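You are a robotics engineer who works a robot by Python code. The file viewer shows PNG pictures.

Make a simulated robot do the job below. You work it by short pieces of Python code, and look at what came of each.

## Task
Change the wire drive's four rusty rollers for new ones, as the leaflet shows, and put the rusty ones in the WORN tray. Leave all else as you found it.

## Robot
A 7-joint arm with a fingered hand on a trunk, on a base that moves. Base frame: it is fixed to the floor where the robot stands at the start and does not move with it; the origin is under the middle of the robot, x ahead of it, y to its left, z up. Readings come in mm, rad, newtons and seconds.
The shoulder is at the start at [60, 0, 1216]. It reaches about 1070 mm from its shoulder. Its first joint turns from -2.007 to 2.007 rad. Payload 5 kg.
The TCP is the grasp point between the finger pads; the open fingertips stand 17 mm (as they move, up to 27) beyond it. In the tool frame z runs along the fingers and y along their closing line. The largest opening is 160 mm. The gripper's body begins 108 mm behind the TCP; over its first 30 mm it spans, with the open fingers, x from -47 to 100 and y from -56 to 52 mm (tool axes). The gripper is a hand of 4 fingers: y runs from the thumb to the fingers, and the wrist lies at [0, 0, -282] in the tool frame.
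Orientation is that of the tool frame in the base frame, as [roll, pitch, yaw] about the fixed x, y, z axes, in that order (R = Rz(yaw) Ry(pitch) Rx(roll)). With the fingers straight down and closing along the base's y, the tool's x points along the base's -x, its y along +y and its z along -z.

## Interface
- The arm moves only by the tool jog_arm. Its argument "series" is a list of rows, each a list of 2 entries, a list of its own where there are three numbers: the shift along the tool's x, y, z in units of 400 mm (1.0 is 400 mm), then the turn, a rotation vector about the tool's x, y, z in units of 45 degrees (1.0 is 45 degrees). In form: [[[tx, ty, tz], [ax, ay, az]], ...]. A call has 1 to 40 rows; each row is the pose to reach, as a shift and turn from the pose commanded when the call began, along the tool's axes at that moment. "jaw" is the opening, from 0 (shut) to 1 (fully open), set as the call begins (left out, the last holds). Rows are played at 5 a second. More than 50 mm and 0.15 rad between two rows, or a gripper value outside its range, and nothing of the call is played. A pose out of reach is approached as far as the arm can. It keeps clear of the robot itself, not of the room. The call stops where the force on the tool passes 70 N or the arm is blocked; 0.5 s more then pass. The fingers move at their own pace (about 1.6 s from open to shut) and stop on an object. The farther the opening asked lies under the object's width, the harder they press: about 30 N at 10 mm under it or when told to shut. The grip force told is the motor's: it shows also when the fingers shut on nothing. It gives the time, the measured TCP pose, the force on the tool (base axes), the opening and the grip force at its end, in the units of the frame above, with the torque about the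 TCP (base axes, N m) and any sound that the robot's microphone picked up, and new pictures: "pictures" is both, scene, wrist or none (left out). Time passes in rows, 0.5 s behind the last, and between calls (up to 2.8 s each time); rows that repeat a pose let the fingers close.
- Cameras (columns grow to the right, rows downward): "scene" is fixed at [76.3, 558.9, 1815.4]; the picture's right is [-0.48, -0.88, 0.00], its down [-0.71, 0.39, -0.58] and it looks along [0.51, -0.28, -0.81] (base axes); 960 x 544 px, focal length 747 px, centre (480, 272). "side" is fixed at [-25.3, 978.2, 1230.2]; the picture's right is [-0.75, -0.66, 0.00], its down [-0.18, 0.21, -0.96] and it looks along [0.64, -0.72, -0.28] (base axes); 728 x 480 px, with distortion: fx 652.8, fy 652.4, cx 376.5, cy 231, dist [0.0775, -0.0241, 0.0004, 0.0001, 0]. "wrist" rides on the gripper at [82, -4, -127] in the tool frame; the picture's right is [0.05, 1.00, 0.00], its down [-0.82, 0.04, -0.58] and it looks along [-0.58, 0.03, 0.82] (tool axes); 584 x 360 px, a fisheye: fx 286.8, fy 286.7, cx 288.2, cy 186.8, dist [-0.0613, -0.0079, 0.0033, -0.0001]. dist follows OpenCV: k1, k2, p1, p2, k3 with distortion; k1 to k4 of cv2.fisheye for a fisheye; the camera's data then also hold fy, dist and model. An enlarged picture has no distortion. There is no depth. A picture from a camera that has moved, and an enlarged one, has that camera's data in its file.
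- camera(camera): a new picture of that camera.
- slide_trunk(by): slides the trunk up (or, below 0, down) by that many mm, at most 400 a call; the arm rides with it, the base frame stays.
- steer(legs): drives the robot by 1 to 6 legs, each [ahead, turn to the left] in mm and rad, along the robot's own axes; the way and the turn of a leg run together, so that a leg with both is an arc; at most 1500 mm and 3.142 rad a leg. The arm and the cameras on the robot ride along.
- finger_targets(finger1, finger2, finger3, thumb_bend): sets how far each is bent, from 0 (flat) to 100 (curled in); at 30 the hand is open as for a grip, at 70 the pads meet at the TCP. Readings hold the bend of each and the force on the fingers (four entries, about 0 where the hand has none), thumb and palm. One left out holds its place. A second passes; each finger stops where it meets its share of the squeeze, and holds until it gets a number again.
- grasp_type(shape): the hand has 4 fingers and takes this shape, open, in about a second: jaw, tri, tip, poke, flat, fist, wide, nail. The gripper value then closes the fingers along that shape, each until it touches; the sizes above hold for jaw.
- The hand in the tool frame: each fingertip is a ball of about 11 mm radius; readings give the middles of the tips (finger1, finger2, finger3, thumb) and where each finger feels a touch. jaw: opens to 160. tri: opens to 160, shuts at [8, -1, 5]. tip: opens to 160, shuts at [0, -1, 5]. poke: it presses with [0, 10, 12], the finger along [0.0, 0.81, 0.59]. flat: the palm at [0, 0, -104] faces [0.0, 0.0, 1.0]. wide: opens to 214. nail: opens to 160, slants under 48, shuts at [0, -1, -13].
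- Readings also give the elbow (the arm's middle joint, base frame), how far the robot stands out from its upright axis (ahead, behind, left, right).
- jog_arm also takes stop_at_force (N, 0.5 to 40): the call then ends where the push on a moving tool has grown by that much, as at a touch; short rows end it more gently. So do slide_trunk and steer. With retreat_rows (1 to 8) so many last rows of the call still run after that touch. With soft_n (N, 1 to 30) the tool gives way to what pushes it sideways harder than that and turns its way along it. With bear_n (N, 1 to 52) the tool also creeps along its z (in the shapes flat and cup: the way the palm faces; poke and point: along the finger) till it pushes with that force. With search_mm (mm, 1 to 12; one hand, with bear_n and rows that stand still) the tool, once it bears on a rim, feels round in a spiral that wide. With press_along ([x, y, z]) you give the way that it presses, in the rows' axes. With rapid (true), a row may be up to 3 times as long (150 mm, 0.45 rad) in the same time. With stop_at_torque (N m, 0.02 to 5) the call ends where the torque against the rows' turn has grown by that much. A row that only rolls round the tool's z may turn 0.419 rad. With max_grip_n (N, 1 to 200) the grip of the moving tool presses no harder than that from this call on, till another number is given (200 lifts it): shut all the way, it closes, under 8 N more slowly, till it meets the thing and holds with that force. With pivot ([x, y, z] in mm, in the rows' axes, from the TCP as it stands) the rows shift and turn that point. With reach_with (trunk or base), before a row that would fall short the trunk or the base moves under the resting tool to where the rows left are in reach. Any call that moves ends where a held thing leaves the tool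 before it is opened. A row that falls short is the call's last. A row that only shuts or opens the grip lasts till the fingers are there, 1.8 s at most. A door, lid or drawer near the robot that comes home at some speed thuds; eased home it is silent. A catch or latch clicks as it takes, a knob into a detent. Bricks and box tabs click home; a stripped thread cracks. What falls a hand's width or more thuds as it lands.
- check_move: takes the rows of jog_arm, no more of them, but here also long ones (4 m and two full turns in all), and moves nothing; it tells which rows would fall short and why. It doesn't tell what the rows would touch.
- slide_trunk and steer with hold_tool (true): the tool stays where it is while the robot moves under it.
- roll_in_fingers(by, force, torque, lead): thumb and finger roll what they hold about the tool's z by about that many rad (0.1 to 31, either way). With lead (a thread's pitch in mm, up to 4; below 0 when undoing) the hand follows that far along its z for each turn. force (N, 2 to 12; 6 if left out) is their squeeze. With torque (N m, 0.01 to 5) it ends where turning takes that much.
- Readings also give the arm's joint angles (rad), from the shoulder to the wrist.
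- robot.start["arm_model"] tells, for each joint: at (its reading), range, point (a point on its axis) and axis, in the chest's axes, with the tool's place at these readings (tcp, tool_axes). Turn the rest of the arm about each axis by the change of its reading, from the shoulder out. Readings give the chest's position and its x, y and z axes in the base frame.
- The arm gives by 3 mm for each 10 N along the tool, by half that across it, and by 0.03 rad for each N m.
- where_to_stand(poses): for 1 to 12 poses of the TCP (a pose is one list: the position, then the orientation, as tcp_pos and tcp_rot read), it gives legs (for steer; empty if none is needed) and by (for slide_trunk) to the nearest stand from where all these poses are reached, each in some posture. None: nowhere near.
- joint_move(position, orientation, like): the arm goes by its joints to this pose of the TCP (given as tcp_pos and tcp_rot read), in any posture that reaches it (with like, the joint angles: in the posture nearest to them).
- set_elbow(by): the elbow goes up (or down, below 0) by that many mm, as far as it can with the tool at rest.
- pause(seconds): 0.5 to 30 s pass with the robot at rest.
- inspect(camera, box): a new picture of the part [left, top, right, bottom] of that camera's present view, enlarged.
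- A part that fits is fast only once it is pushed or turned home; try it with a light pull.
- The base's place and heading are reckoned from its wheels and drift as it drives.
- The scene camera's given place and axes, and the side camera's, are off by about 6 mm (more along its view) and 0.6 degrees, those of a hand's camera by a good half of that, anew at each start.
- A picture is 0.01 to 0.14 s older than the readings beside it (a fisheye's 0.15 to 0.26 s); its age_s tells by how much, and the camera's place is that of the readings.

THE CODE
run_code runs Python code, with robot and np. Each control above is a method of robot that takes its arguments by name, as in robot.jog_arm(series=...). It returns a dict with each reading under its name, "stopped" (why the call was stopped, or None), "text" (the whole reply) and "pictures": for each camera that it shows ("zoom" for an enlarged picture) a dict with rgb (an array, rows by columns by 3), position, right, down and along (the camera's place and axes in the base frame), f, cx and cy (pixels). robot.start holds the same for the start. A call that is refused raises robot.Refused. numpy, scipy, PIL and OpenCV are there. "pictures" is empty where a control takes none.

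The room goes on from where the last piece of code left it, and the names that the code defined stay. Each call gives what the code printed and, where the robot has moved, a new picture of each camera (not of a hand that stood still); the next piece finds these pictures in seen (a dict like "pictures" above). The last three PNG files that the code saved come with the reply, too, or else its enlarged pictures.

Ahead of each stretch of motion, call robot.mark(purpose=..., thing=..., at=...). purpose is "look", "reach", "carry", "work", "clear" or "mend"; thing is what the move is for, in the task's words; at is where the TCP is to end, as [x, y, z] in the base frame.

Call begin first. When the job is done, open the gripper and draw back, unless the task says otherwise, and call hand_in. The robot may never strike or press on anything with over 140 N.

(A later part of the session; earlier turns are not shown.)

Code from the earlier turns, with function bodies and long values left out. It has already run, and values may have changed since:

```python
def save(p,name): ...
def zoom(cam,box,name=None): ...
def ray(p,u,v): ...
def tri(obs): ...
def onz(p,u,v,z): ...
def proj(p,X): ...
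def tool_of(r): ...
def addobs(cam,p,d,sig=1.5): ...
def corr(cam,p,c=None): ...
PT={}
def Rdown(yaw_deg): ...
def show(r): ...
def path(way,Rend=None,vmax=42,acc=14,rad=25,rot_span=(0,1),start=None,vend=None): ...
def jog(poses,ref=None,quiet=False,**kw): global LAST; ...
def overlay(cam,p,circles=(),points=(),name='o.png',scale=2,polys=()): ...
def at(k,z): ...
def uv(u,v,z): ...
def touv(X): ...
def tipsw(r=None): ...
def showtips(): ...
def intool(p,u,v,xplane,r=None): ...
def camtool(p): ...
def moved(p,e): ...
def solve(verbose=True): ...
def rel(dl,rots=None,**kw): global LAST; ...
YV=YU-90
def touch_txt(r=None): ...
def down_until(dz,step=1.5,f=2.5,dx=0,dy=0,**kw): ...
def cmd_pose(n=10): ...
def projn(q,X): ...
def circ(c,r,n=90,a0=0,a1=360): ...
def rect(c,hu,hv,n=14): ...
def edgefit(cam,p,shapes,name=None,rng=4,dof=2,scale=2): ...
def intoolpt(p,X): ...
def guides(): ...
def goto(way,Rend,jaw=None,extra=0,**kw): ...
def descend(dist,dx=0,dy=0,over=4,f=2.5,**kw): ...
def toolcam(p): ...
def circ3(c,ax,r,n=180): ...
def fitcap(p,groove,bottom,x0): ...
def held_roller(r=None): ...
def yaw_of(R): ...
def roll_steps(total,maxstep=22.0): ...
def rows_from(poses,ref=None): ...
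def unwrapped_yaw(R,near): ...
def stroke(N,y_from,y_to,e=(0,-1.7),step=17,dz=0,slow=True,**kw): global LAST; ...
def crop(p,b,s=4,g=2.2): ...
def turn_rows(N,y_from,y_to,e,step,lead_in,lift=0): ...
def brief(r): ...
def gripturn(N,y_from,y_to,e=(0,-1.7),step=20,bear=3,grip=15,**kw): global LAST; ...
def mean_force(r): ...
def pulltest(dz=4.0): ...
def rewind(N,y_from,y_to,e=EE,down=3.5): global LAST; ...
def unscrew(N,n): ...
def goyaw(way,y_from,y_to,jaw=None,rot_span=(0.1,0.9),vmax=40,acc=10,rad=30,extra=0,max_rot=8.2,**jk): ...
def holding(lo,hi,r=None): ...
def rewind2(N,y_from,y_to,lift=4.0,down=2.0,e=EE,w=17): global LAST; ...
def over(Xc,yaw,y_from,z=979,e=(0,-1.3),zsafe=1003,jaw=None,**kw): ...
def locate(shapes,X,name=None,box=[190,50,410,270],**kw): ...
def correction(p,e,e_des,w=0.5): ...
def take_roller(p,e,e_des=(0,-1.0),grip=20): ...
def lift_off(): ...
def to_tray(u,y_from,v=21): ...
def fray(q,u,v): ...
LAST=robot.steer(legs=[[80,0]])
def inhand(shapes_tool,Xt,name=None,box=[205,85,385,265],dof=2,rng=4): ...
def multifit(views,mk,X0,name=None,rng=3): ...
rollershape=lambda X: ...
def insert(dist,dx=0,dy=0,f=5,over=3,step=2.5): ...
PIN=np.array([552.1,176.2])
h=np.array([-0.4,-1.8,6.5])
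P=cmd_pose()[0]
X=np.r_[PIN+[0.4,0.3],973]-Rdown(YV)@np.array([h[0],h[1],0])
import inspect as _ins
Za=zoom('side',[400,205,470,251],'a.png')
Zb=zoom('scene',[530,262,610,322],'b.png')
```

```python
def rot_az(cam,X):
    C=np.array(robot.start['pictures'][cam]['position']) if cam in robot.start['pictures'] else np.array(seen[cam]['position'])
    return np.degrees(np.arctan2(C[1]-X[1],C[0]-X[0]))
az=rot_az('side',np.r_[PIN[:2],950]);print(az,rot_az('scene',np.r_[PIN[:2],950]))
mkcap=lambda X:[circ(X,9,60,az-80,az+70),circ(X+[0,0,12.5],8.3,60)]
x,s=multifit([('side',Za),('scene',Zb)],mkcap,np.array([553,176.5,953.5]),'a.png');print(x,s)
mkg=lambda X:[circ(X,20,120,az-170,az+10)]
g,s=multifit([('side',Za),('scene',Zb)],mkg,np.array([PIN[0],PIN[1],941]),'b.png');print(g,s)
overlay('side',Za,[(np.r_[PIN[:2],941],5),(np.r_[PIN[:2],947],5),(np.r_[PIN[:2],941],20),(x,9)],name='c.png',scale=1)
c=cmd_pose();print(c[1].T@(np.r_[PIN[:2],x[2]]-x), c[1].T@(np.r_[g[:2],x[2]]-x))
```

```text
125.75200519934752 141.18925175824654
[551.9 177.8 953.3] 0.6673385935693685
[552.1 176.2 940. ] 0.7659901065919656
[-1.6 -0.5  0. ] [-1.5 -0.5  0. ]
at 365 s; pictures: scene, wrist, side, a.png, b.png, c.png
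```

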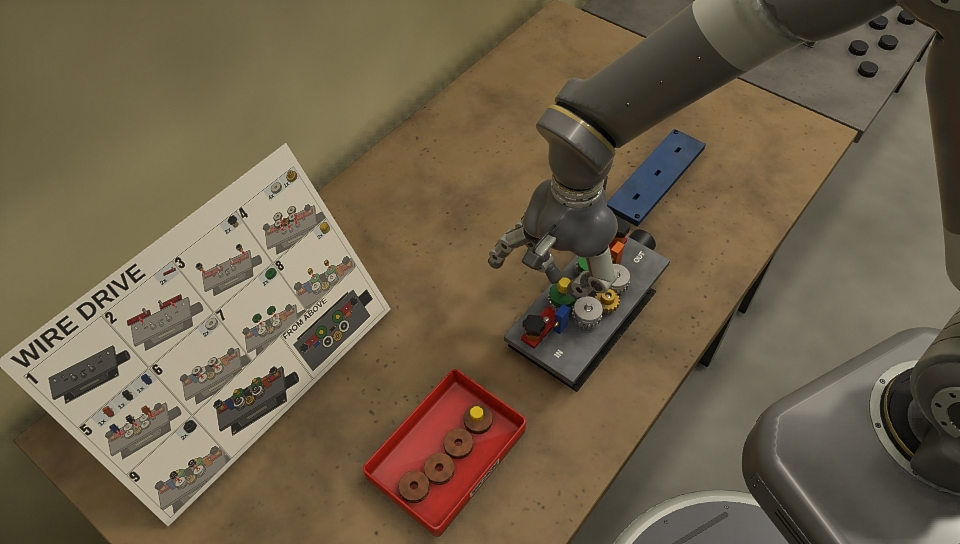

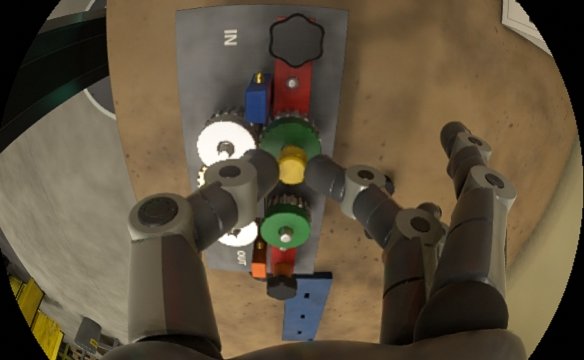

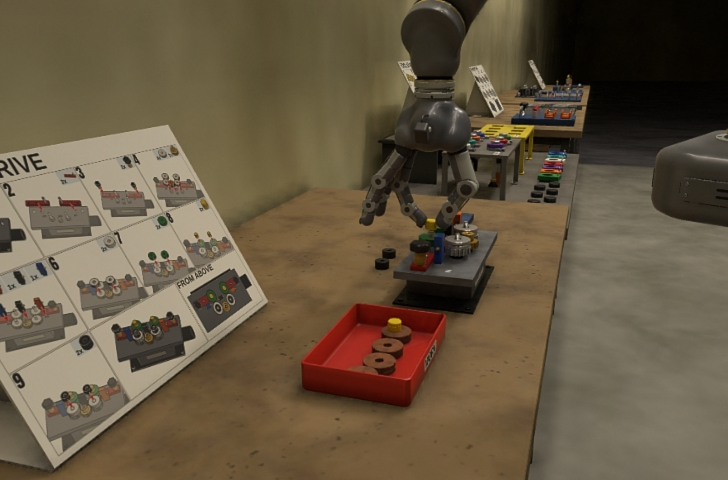

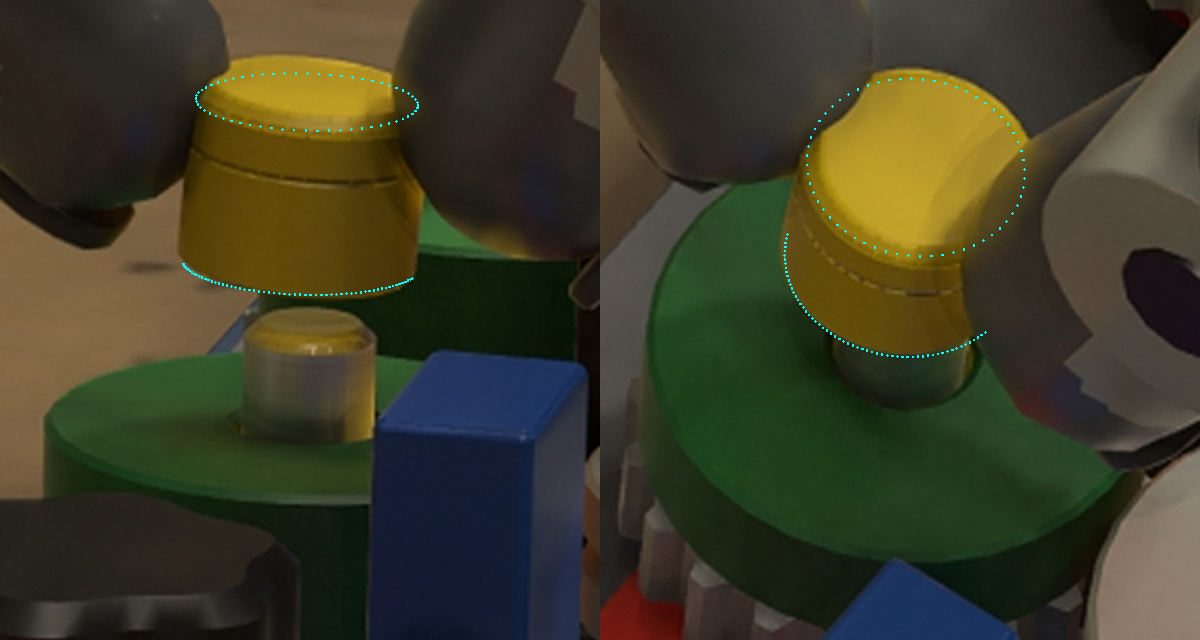

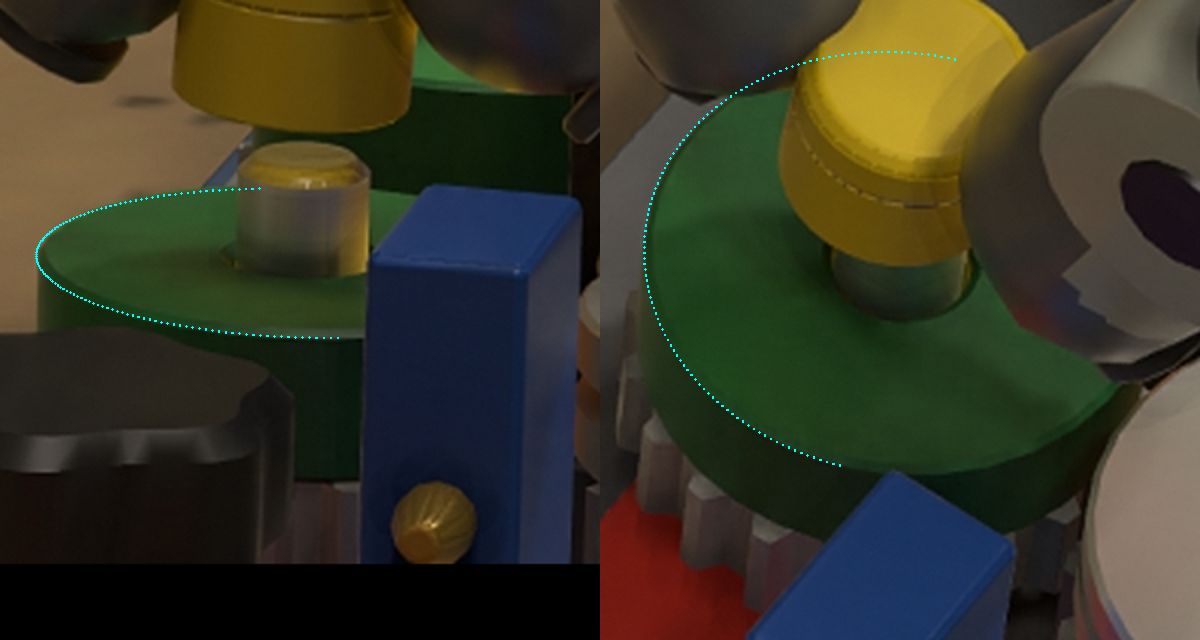

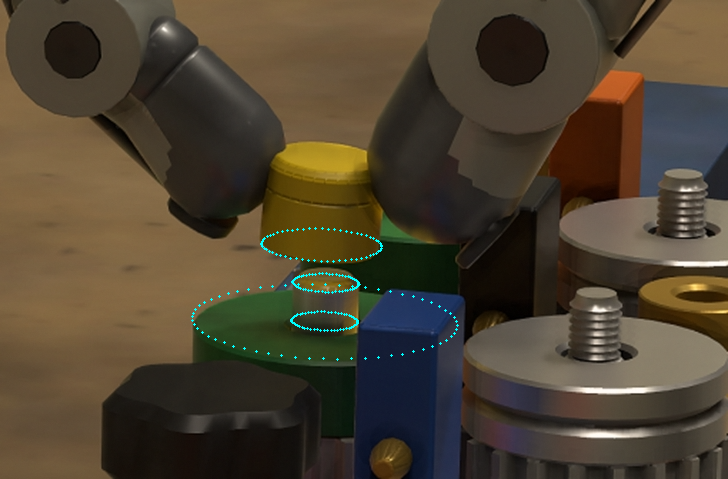

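```python
robot.mark(purpose='carry',thing='yellow cap onto the IN back pin',at=[552.4,175.8,961])
r=rel([[-1.4,-0.6,1],[-1.4,-0.6,2.5]]+[[-1.4,-0.6,z] for z in (4,5.5,7,8.5,10,11.5,13,14.5)],stop_at_force=4,quiet=True);brief(r)
Za=zoom('side',[400,205,470,251],'a.png');Zb=zoom('scene',[530,262,610,322],'b.png')
x,s=multifit([('side',Za),('scene',Zb)],mkcap,np.array([552,176.2,LAST['tcp_pos'][2]-19.7]),'c.png');print(x,s)
```

```text
t 368.0 [553.4 176.6 961.4] yaw -67 F [0.3, -0.1, 1.9] Tz -0.01 w 15.1 tips [0.1, 15.9, 5.8] [-0.2, -18.5, 4.4] ['touch: [-, [-0.1, 7.2, 6.8], -, [0.8, -8.9, 5.5]]'] ['heard: snap'] stopped in row 10: the force on the tool changed by as much as was asked; the commanded pose now lies on the row's line, as far along as the tool got
[551.8 176.9 941.6] 0.6978575277593055
at 368 s; pictures: scene, wrist, side, a.png, b.png, c.png
```

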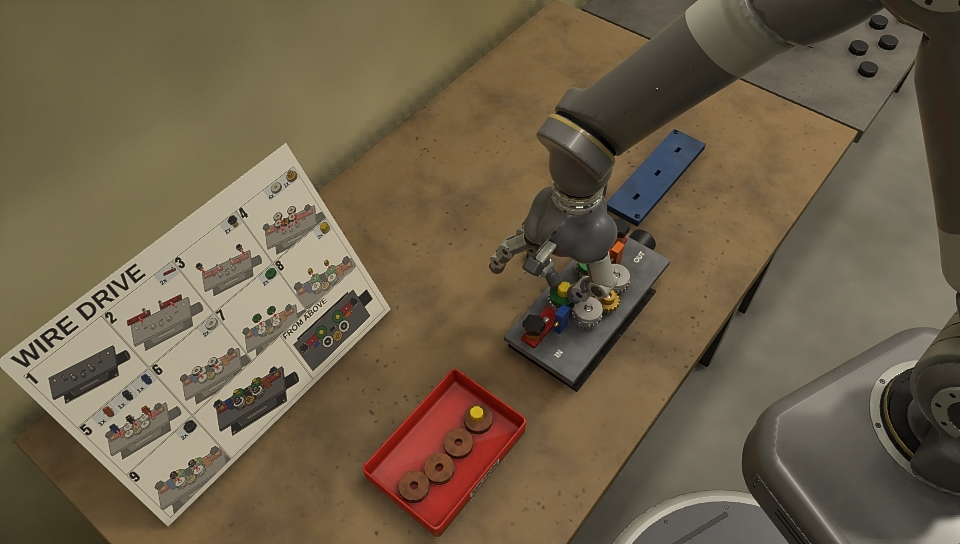

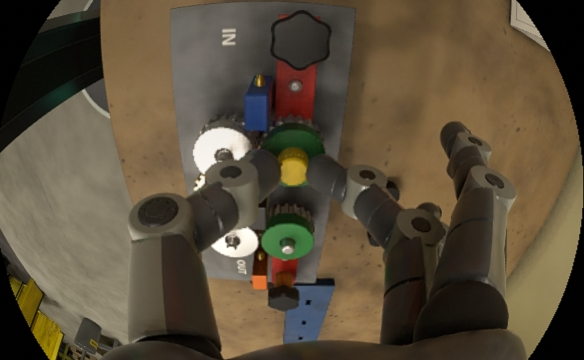

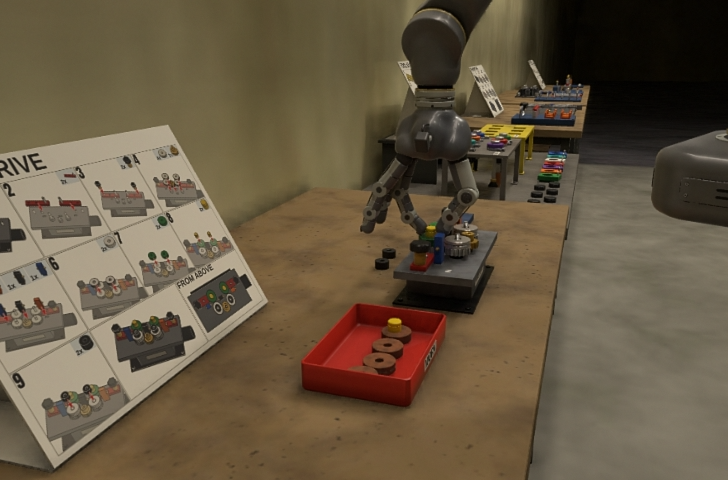

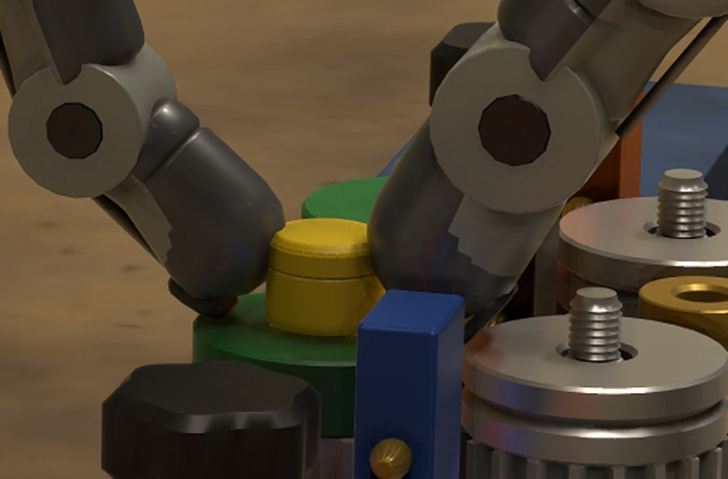

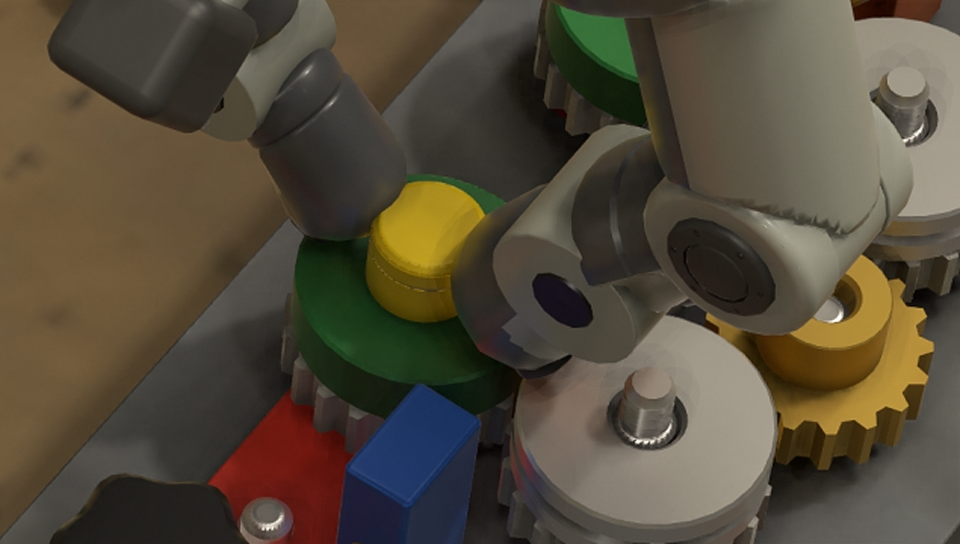

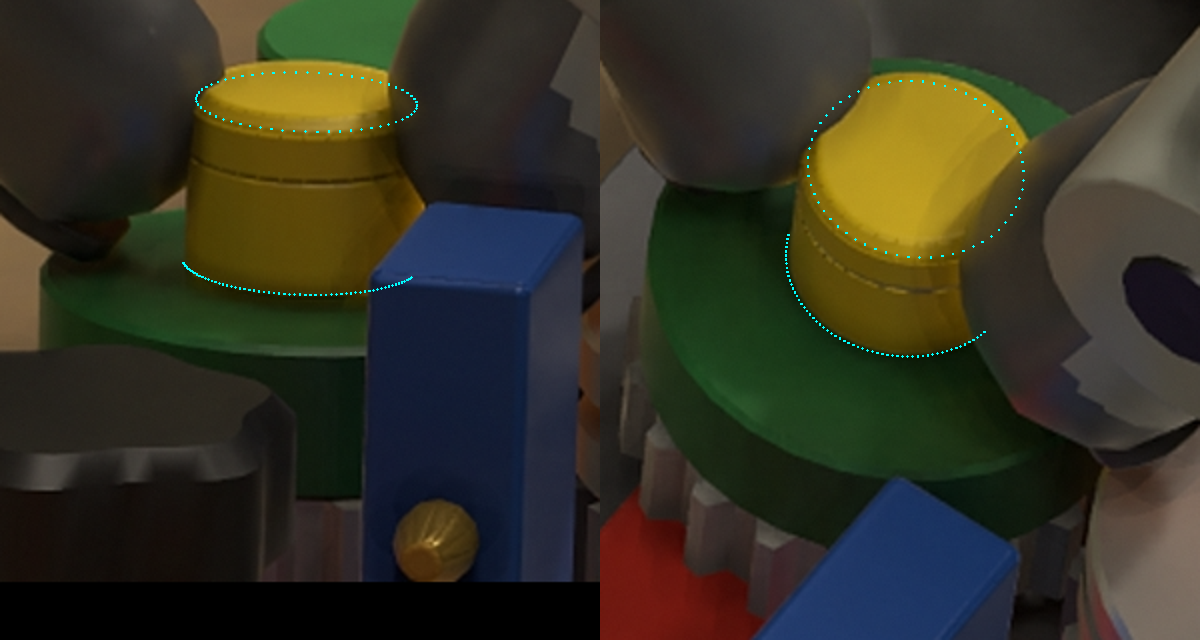

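```python
robot.mark(purpose='work',thing='yellow cap on the IN pin: light pull',at=[553.4,176.6,963])
Fz=pulltest(2.2)
Za=zoom('side',[370,305,425,345],'a.png');Zb=zoom('scene',[445,392,515,442],'b.png')
X0=np.r_[uv(-233,22,865)]
az2=rot_az('side',X0)
mkcap2=lambda X:[circ(X,9,60,az2-80,az2+80),circ(X+[0,0,13],7.8,60,az2+110,az2+250),circ(X+[0,0,12],8.7,60,az2-80,az2+80)]
x2,s=multifit([('side',Za),('scene',Zb)],mkcap2,X0,'c.png',rng=4);print(x2,s,touv(x2))
```

```text
t 368.7 [553.4 175.8 962.7] yaw -67 F [-0.2, 0.2, -2.0] Tz -0.02 w 15.0 tips [0.1, 15.9, 5.8] [0.3, -19.6, 5.3] ['touch: [-, [0.1, 8.2, 5.5], -, [0.3, -9.4, 5.7]]'] [] None
  pull [-0.2  0.2 -2. ]
[475.  358.1 866. ] 0.7803737810146345 [-233.1   21.1  866. ]
at 369 s; pictures: scene, wrist, side, a.png, b.png, c.png
```

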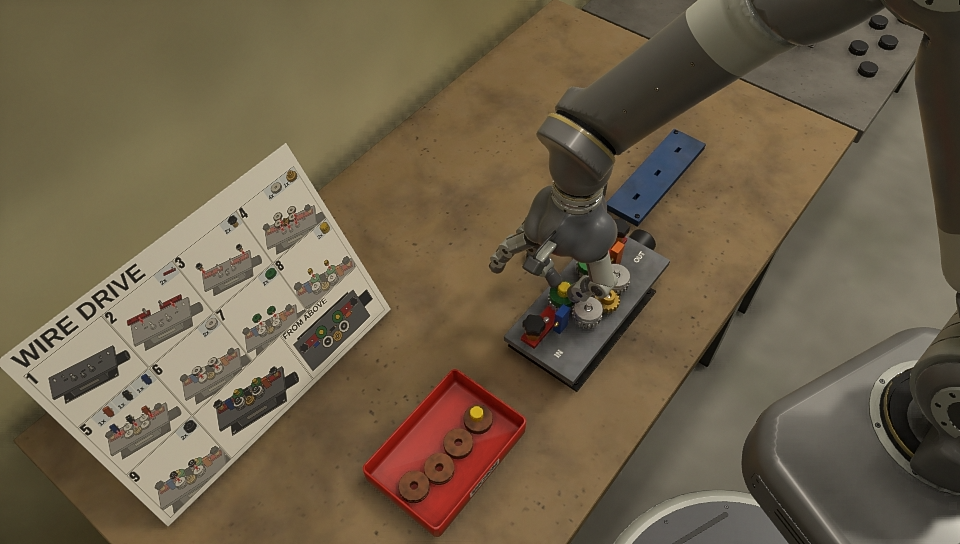

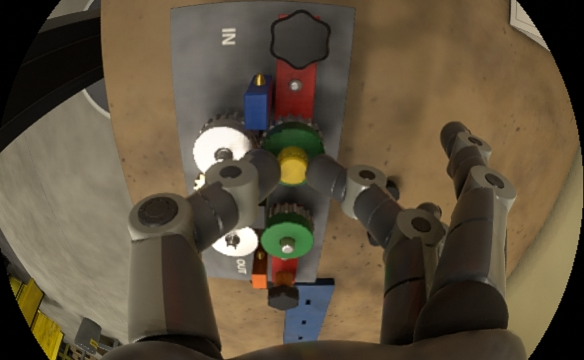

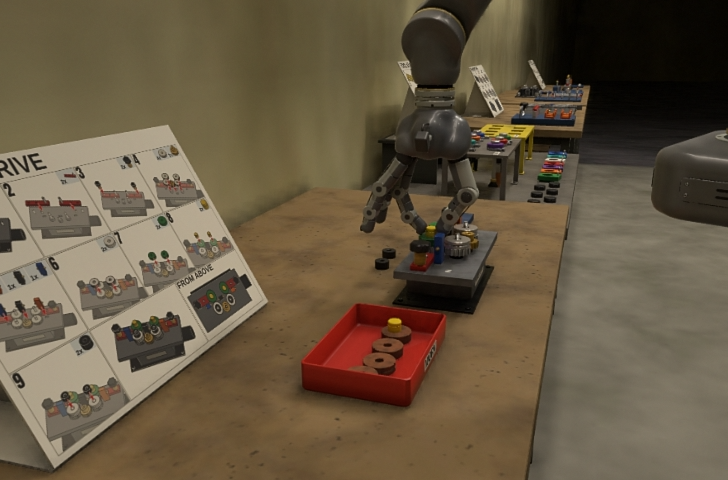

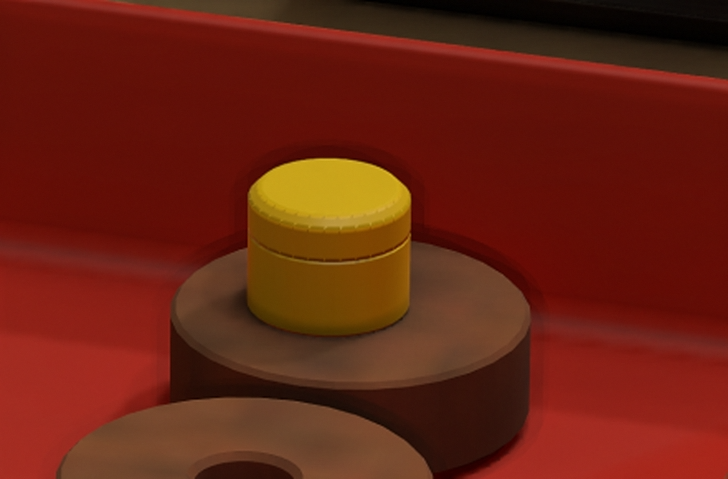

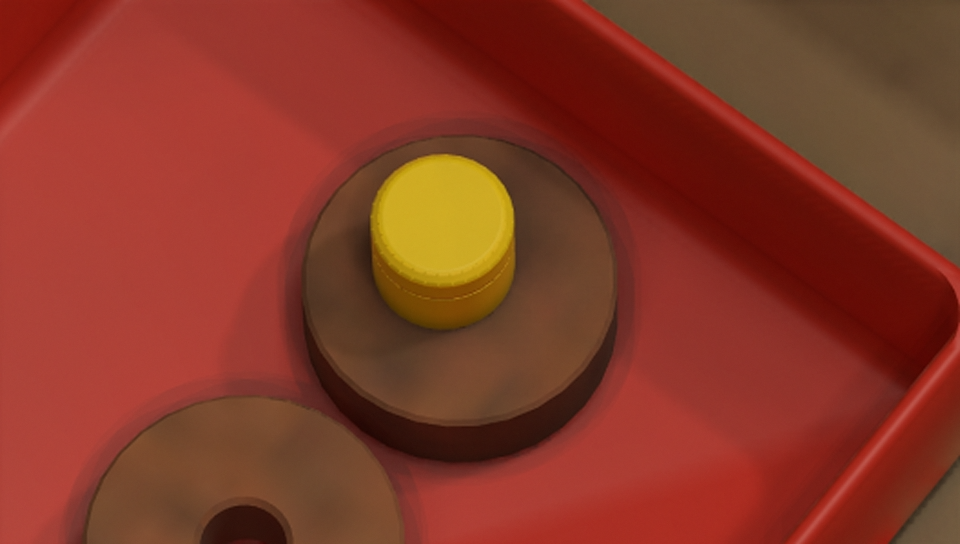

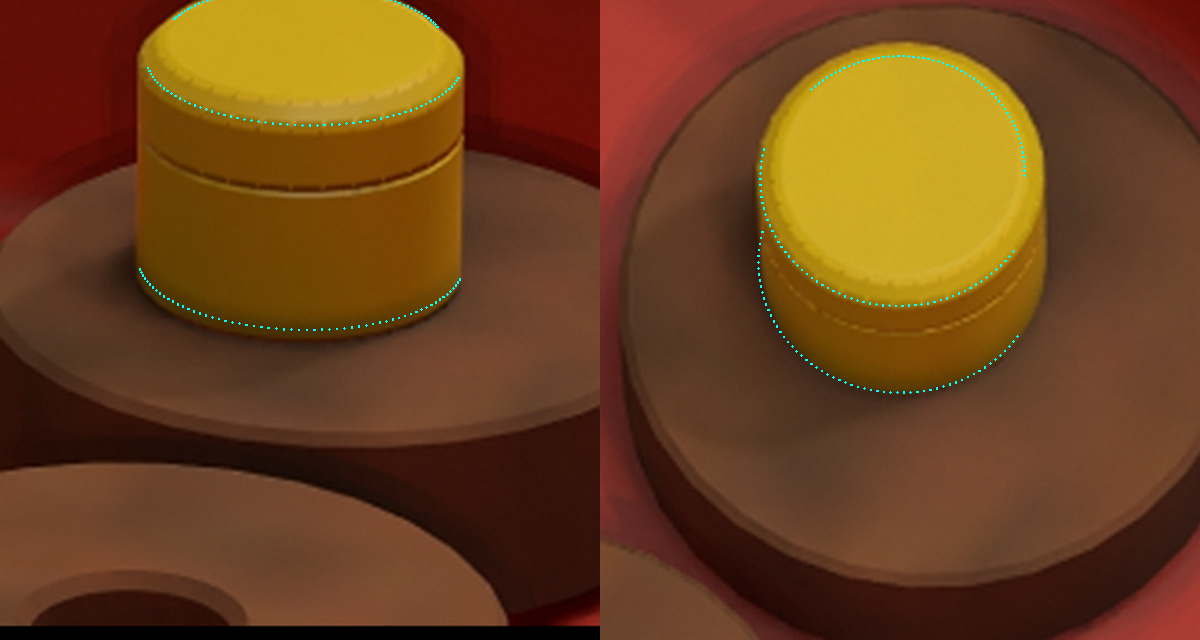

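```python
robot.mark(purpose='clear',thing='yellow cap on the IN pin',at=[553.4,175.8,965])
r=rel([[0,0,0]],jaw=23/160,quiet=True);brief(r)
CAP2=x2.copy()
robot.mark(purpose='reach',thing='second yellow cap',at=[float(CAP2[0]),float(CAP2[1]),903])
P=cmd_pose()[0];X=np.r_[CAP2[:2],903]-Rdown(YV)@np.array([0,-1.5,0])
r=goyaw([[P[0],P[1],1003],[X[0]+25,X[1]-58,1003],[X[0],X[1],950],X],YV,YV,quiet=True);brief(r)
e,s,p=locate([circ(CAP2+[0,0,12.3],8.6),circ(CAP2+[0,0,0],9,45,*(np.array([-70,70])+YV+180))],CAP2+[0,0,12.3],'a.png',box=[220,70,380,230])
```

```text
t 370.0 [554.  176.4 962.6] yaw -67 F [0.6, -0.1, -0.1] Tz 0.0 w 22.5 tips [-0.1, 22.6, 6.3] [-0.1, -24.3, 3.5] [] [] None
rows 12
  t 372.9 [477.4 358.8 904.6] yaw -67 F [-0.1, 0.3, 0.2] Tz -0.01 w 22.1 tips [-0.1, 22.6, 6.3] [-0.1, -24.3, 3.5] [] [] None
  d [ 2.4 -1.7  0. ] score 0.85 in tool [-0.2 -0.7 25.8] world [477.4 356.4 878.3]
at 373 s; pictures: scene, wrist, side, a.png
```

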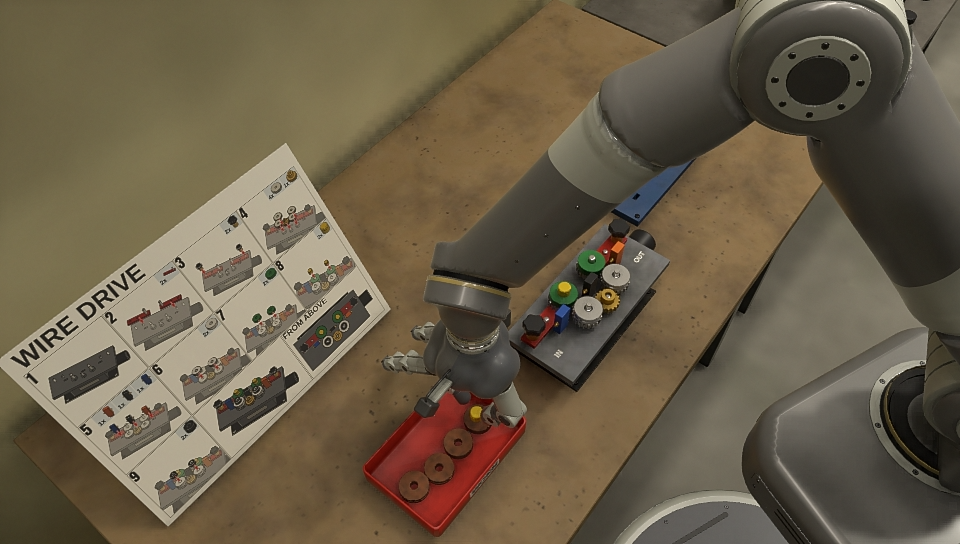

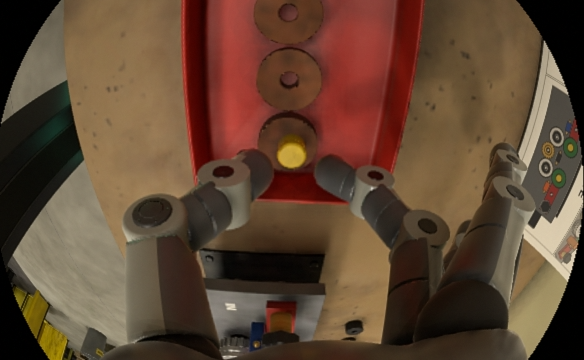

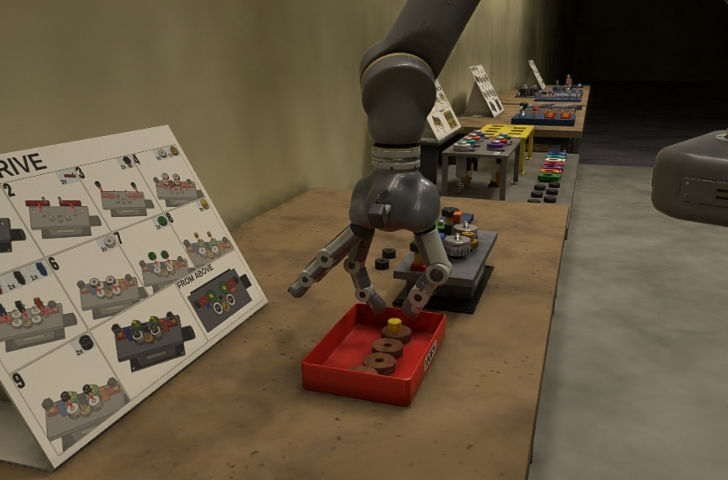

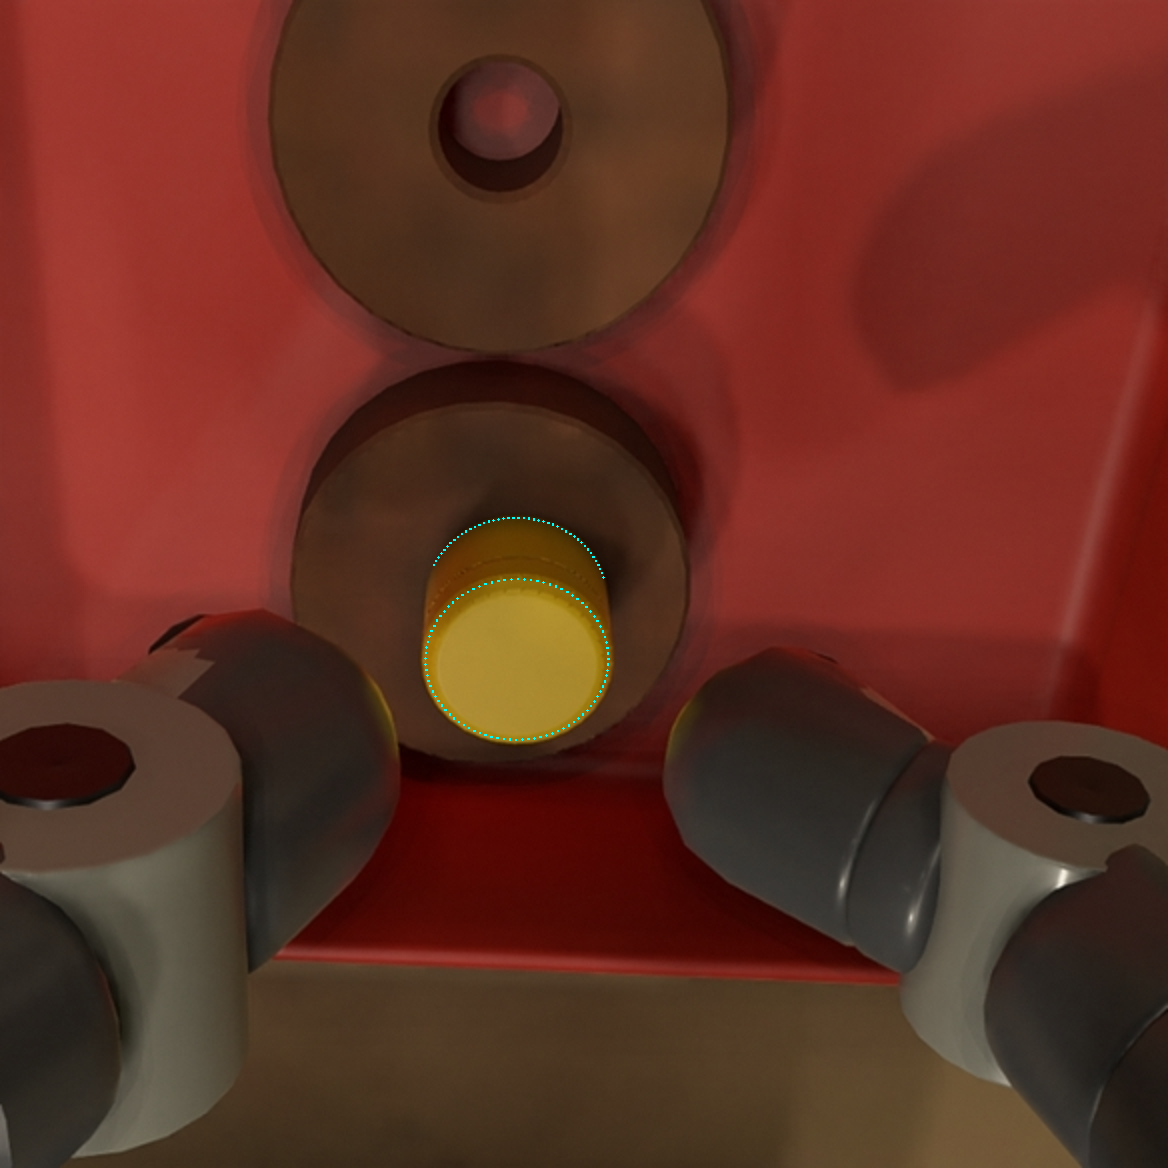

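```python
d,dz=correction(p,e,(0,-1.8))
print(cmd_pose()[0])
robot.mark(purpose='reach',thing='second yellow cap',at=[477.5,358,886])
r=rel([[d[0]*k,d[1]*k,z] for k,z in ((.5,4),(1,9),(1,13),(1,15.5),(1,17),(1,18))],stop_at_force=2.5,quiet=True);brief(r)
C2w=np.r_[477.4,356.4,866.]
e,s,p=locate([circ(C2w+[0,0,12.3],8.6),circ(C2w+[0,0,0],9,45,*(np.array([-50,50])+YV+180))],C2w+[0,0,12.3],'a.png',box=[220,90,380,250])
Za=zoom('side',[360,295,435,345],'b.png')
```

```text
meas [-0.2 -0.7 25.8] cmd [-2.6  0.1 24.5] corr [-1.4  1.5]
[476.3 358.8 902.8]
  t 374.4 [478.3 359.1 885.4] yaw -67 F [-0.5, 0.6, 0.1] Tz -0.01 w 22.1 tips [-0.1, 22.6, 6.3] [-0.1, -24.3, 3.5] [] [] None
  d [-0.7  3.3  0. ] score 0.91 in tool [ 1.9 -1.3  5.2] world [476.7 359.7 878.3]
at 374 s; pictures: scene, wrist, side, a.png, b.png
```

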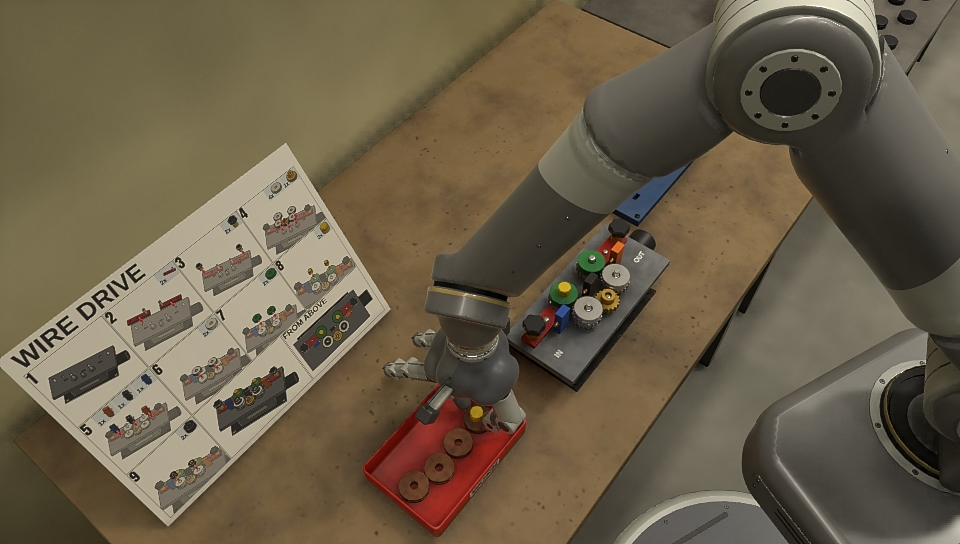

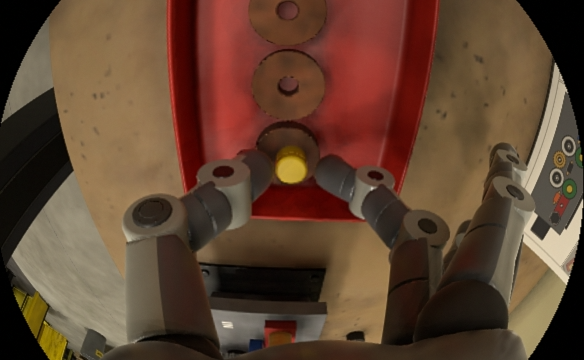

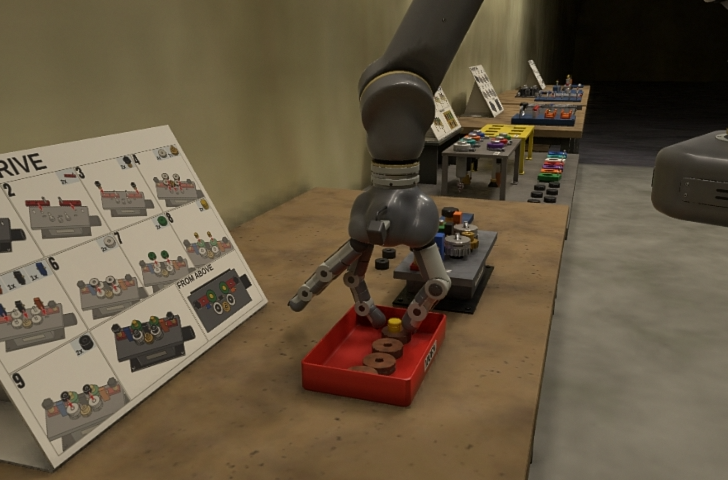

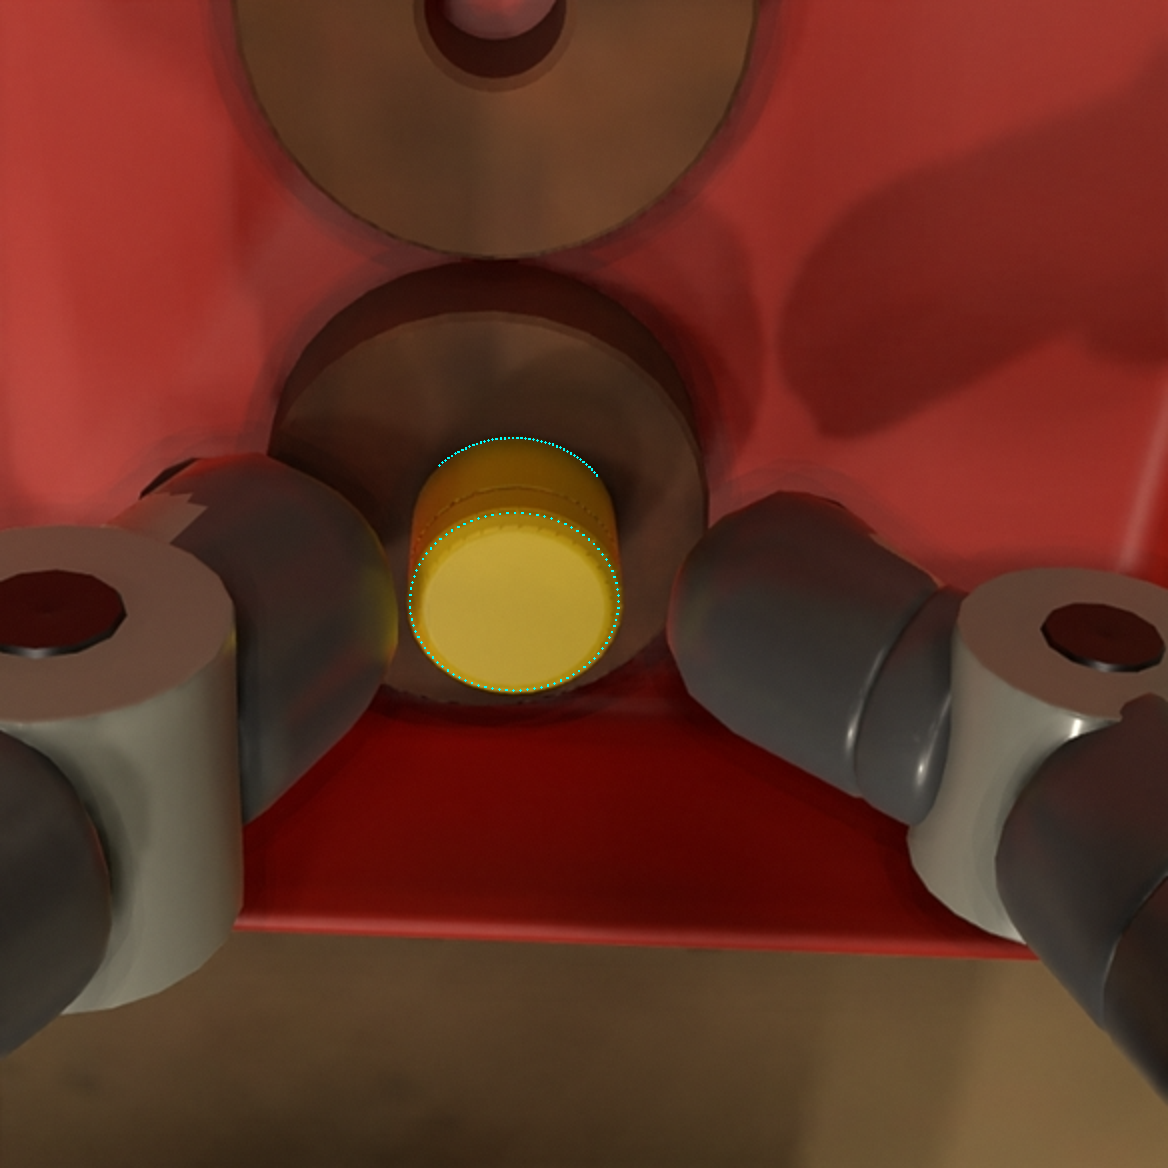

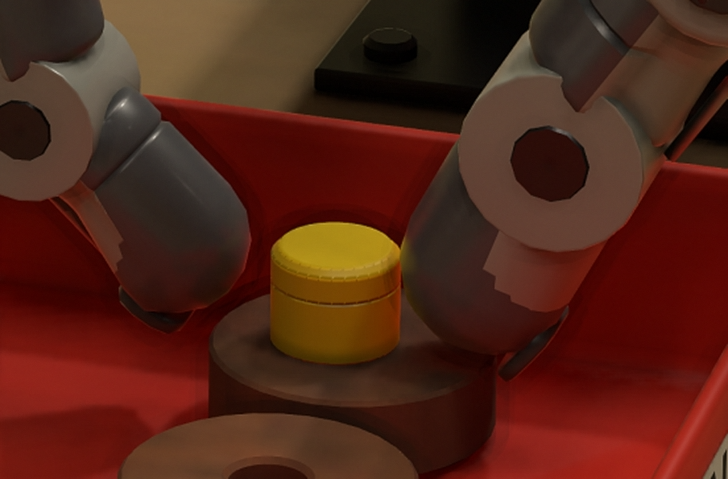

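```python
print(cmd_pose()[0])
r=rel([[1.2,0.2,-1.6],[2.2,0.4,-2.6]],quiet=True);brief(r)
C2w=np.r_[476.7,358.5,866.]
e,s,p=locate([circ(C2w+[0,0,12.3],8.6),circ(C2w+[0,0,0],9,45,*(np.array([-50,50])+YV+180))],C2w+[0,0,12.3],'a.png',box=[220,90,380,250])
Za=zoom('side',[360,295,435,345],'b.png')
```

```text
[478.1 358.2 884.7]
  t 375.2 [477.4 360.9 887.1] yaw -67 F [0.1, 0.0, -0.2] Tz 0.01 w 22.1 tips [-0.1, 22.6, 6.3] [-0.1, -24.3, 3.5] [] [] None
  d [ 2.3 -1.7  0. ] score 0.84 in tool [-2.3 -1.   9.2] world [479.  356.8 878.3]
at 375 s; pictures: scene, wrist, side, a.png, b.png
```

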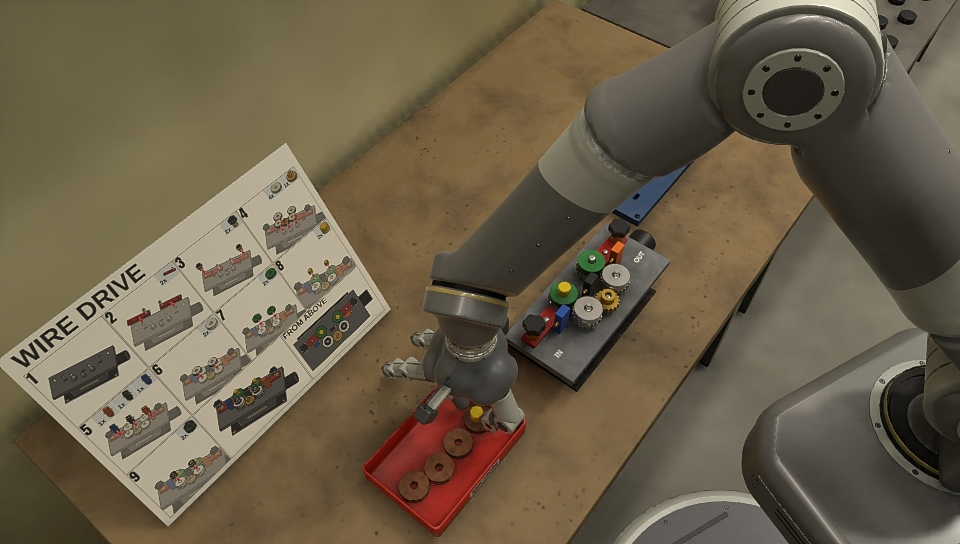

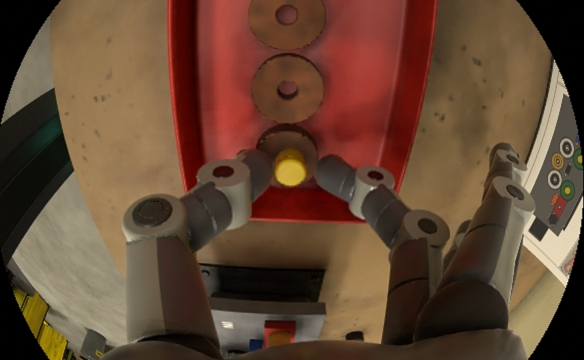

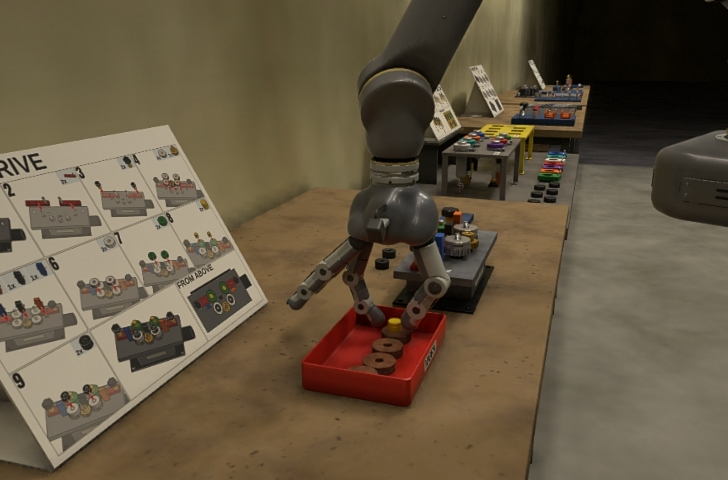

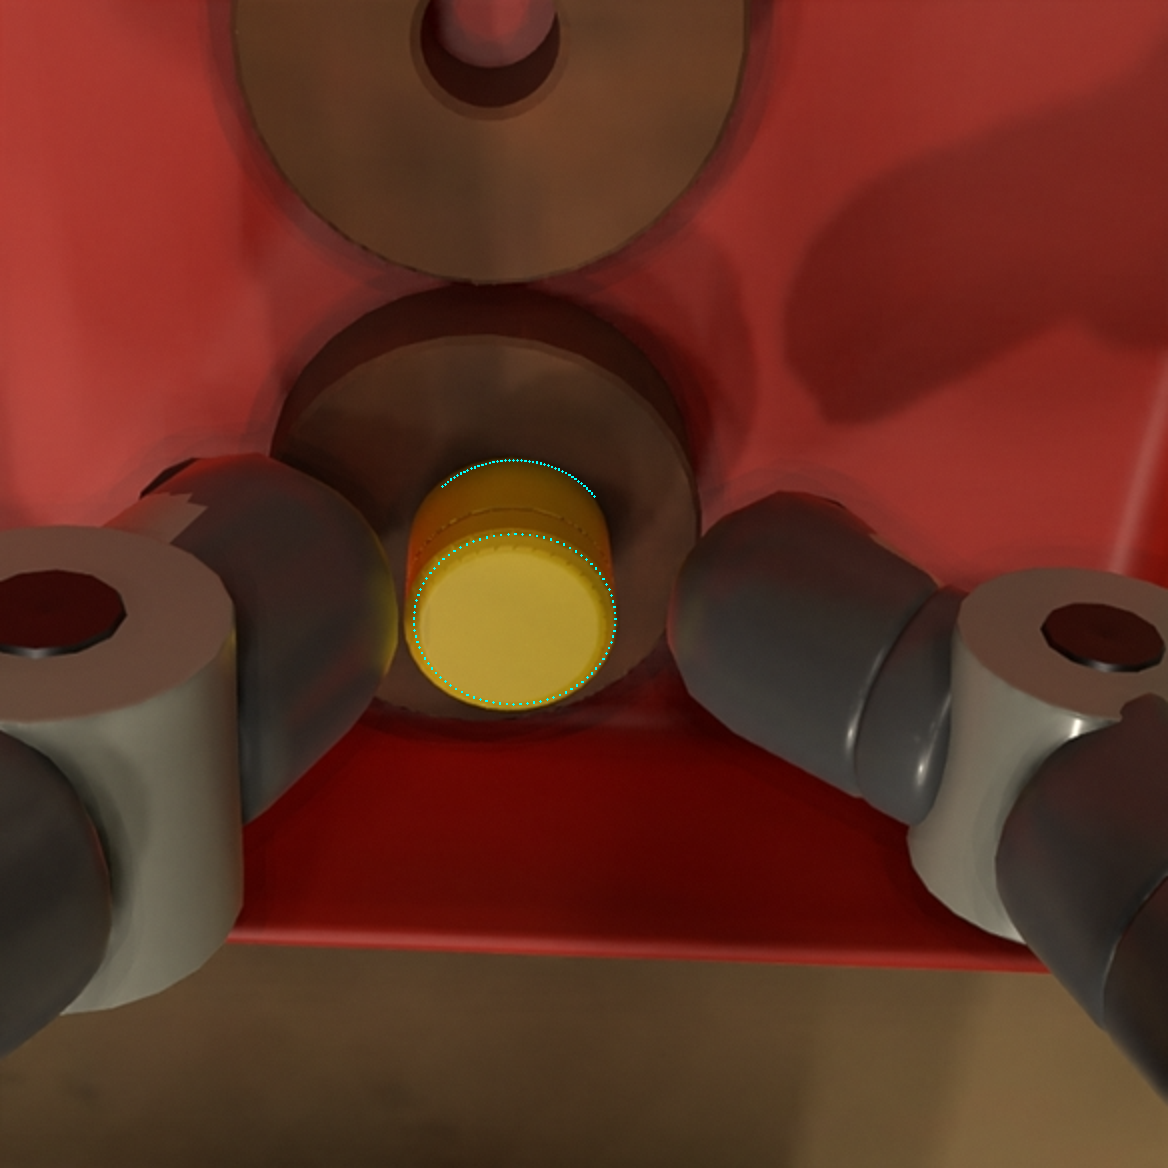

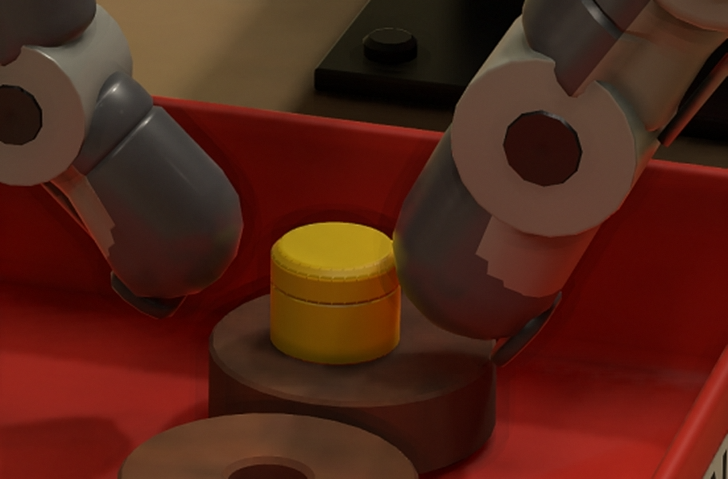

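```python
e,s,p=locate([circ(C2w+[0,0,12.0],8.8),circ(C2w+[0,0,0],9,45,*(np.array([-50,50])+YV+180))],C2w+[0,0,12.0],'a.png',box=[220,90,380,250],dof=3)
Za=zoom('side',[360,295,435,345],'b.png')
print(p.get('age_s'),Za.get('age_s'),camtool(p)[0])
```

```text
d [0.9 0.  3.6] score 0.92 in tool [-0.1 -1.6  5.9] world [477.6 358.5 881.6]
0.213 0.017 [479.  359.3 887.5]
at 375 s; pictures: a.png, b.png
```

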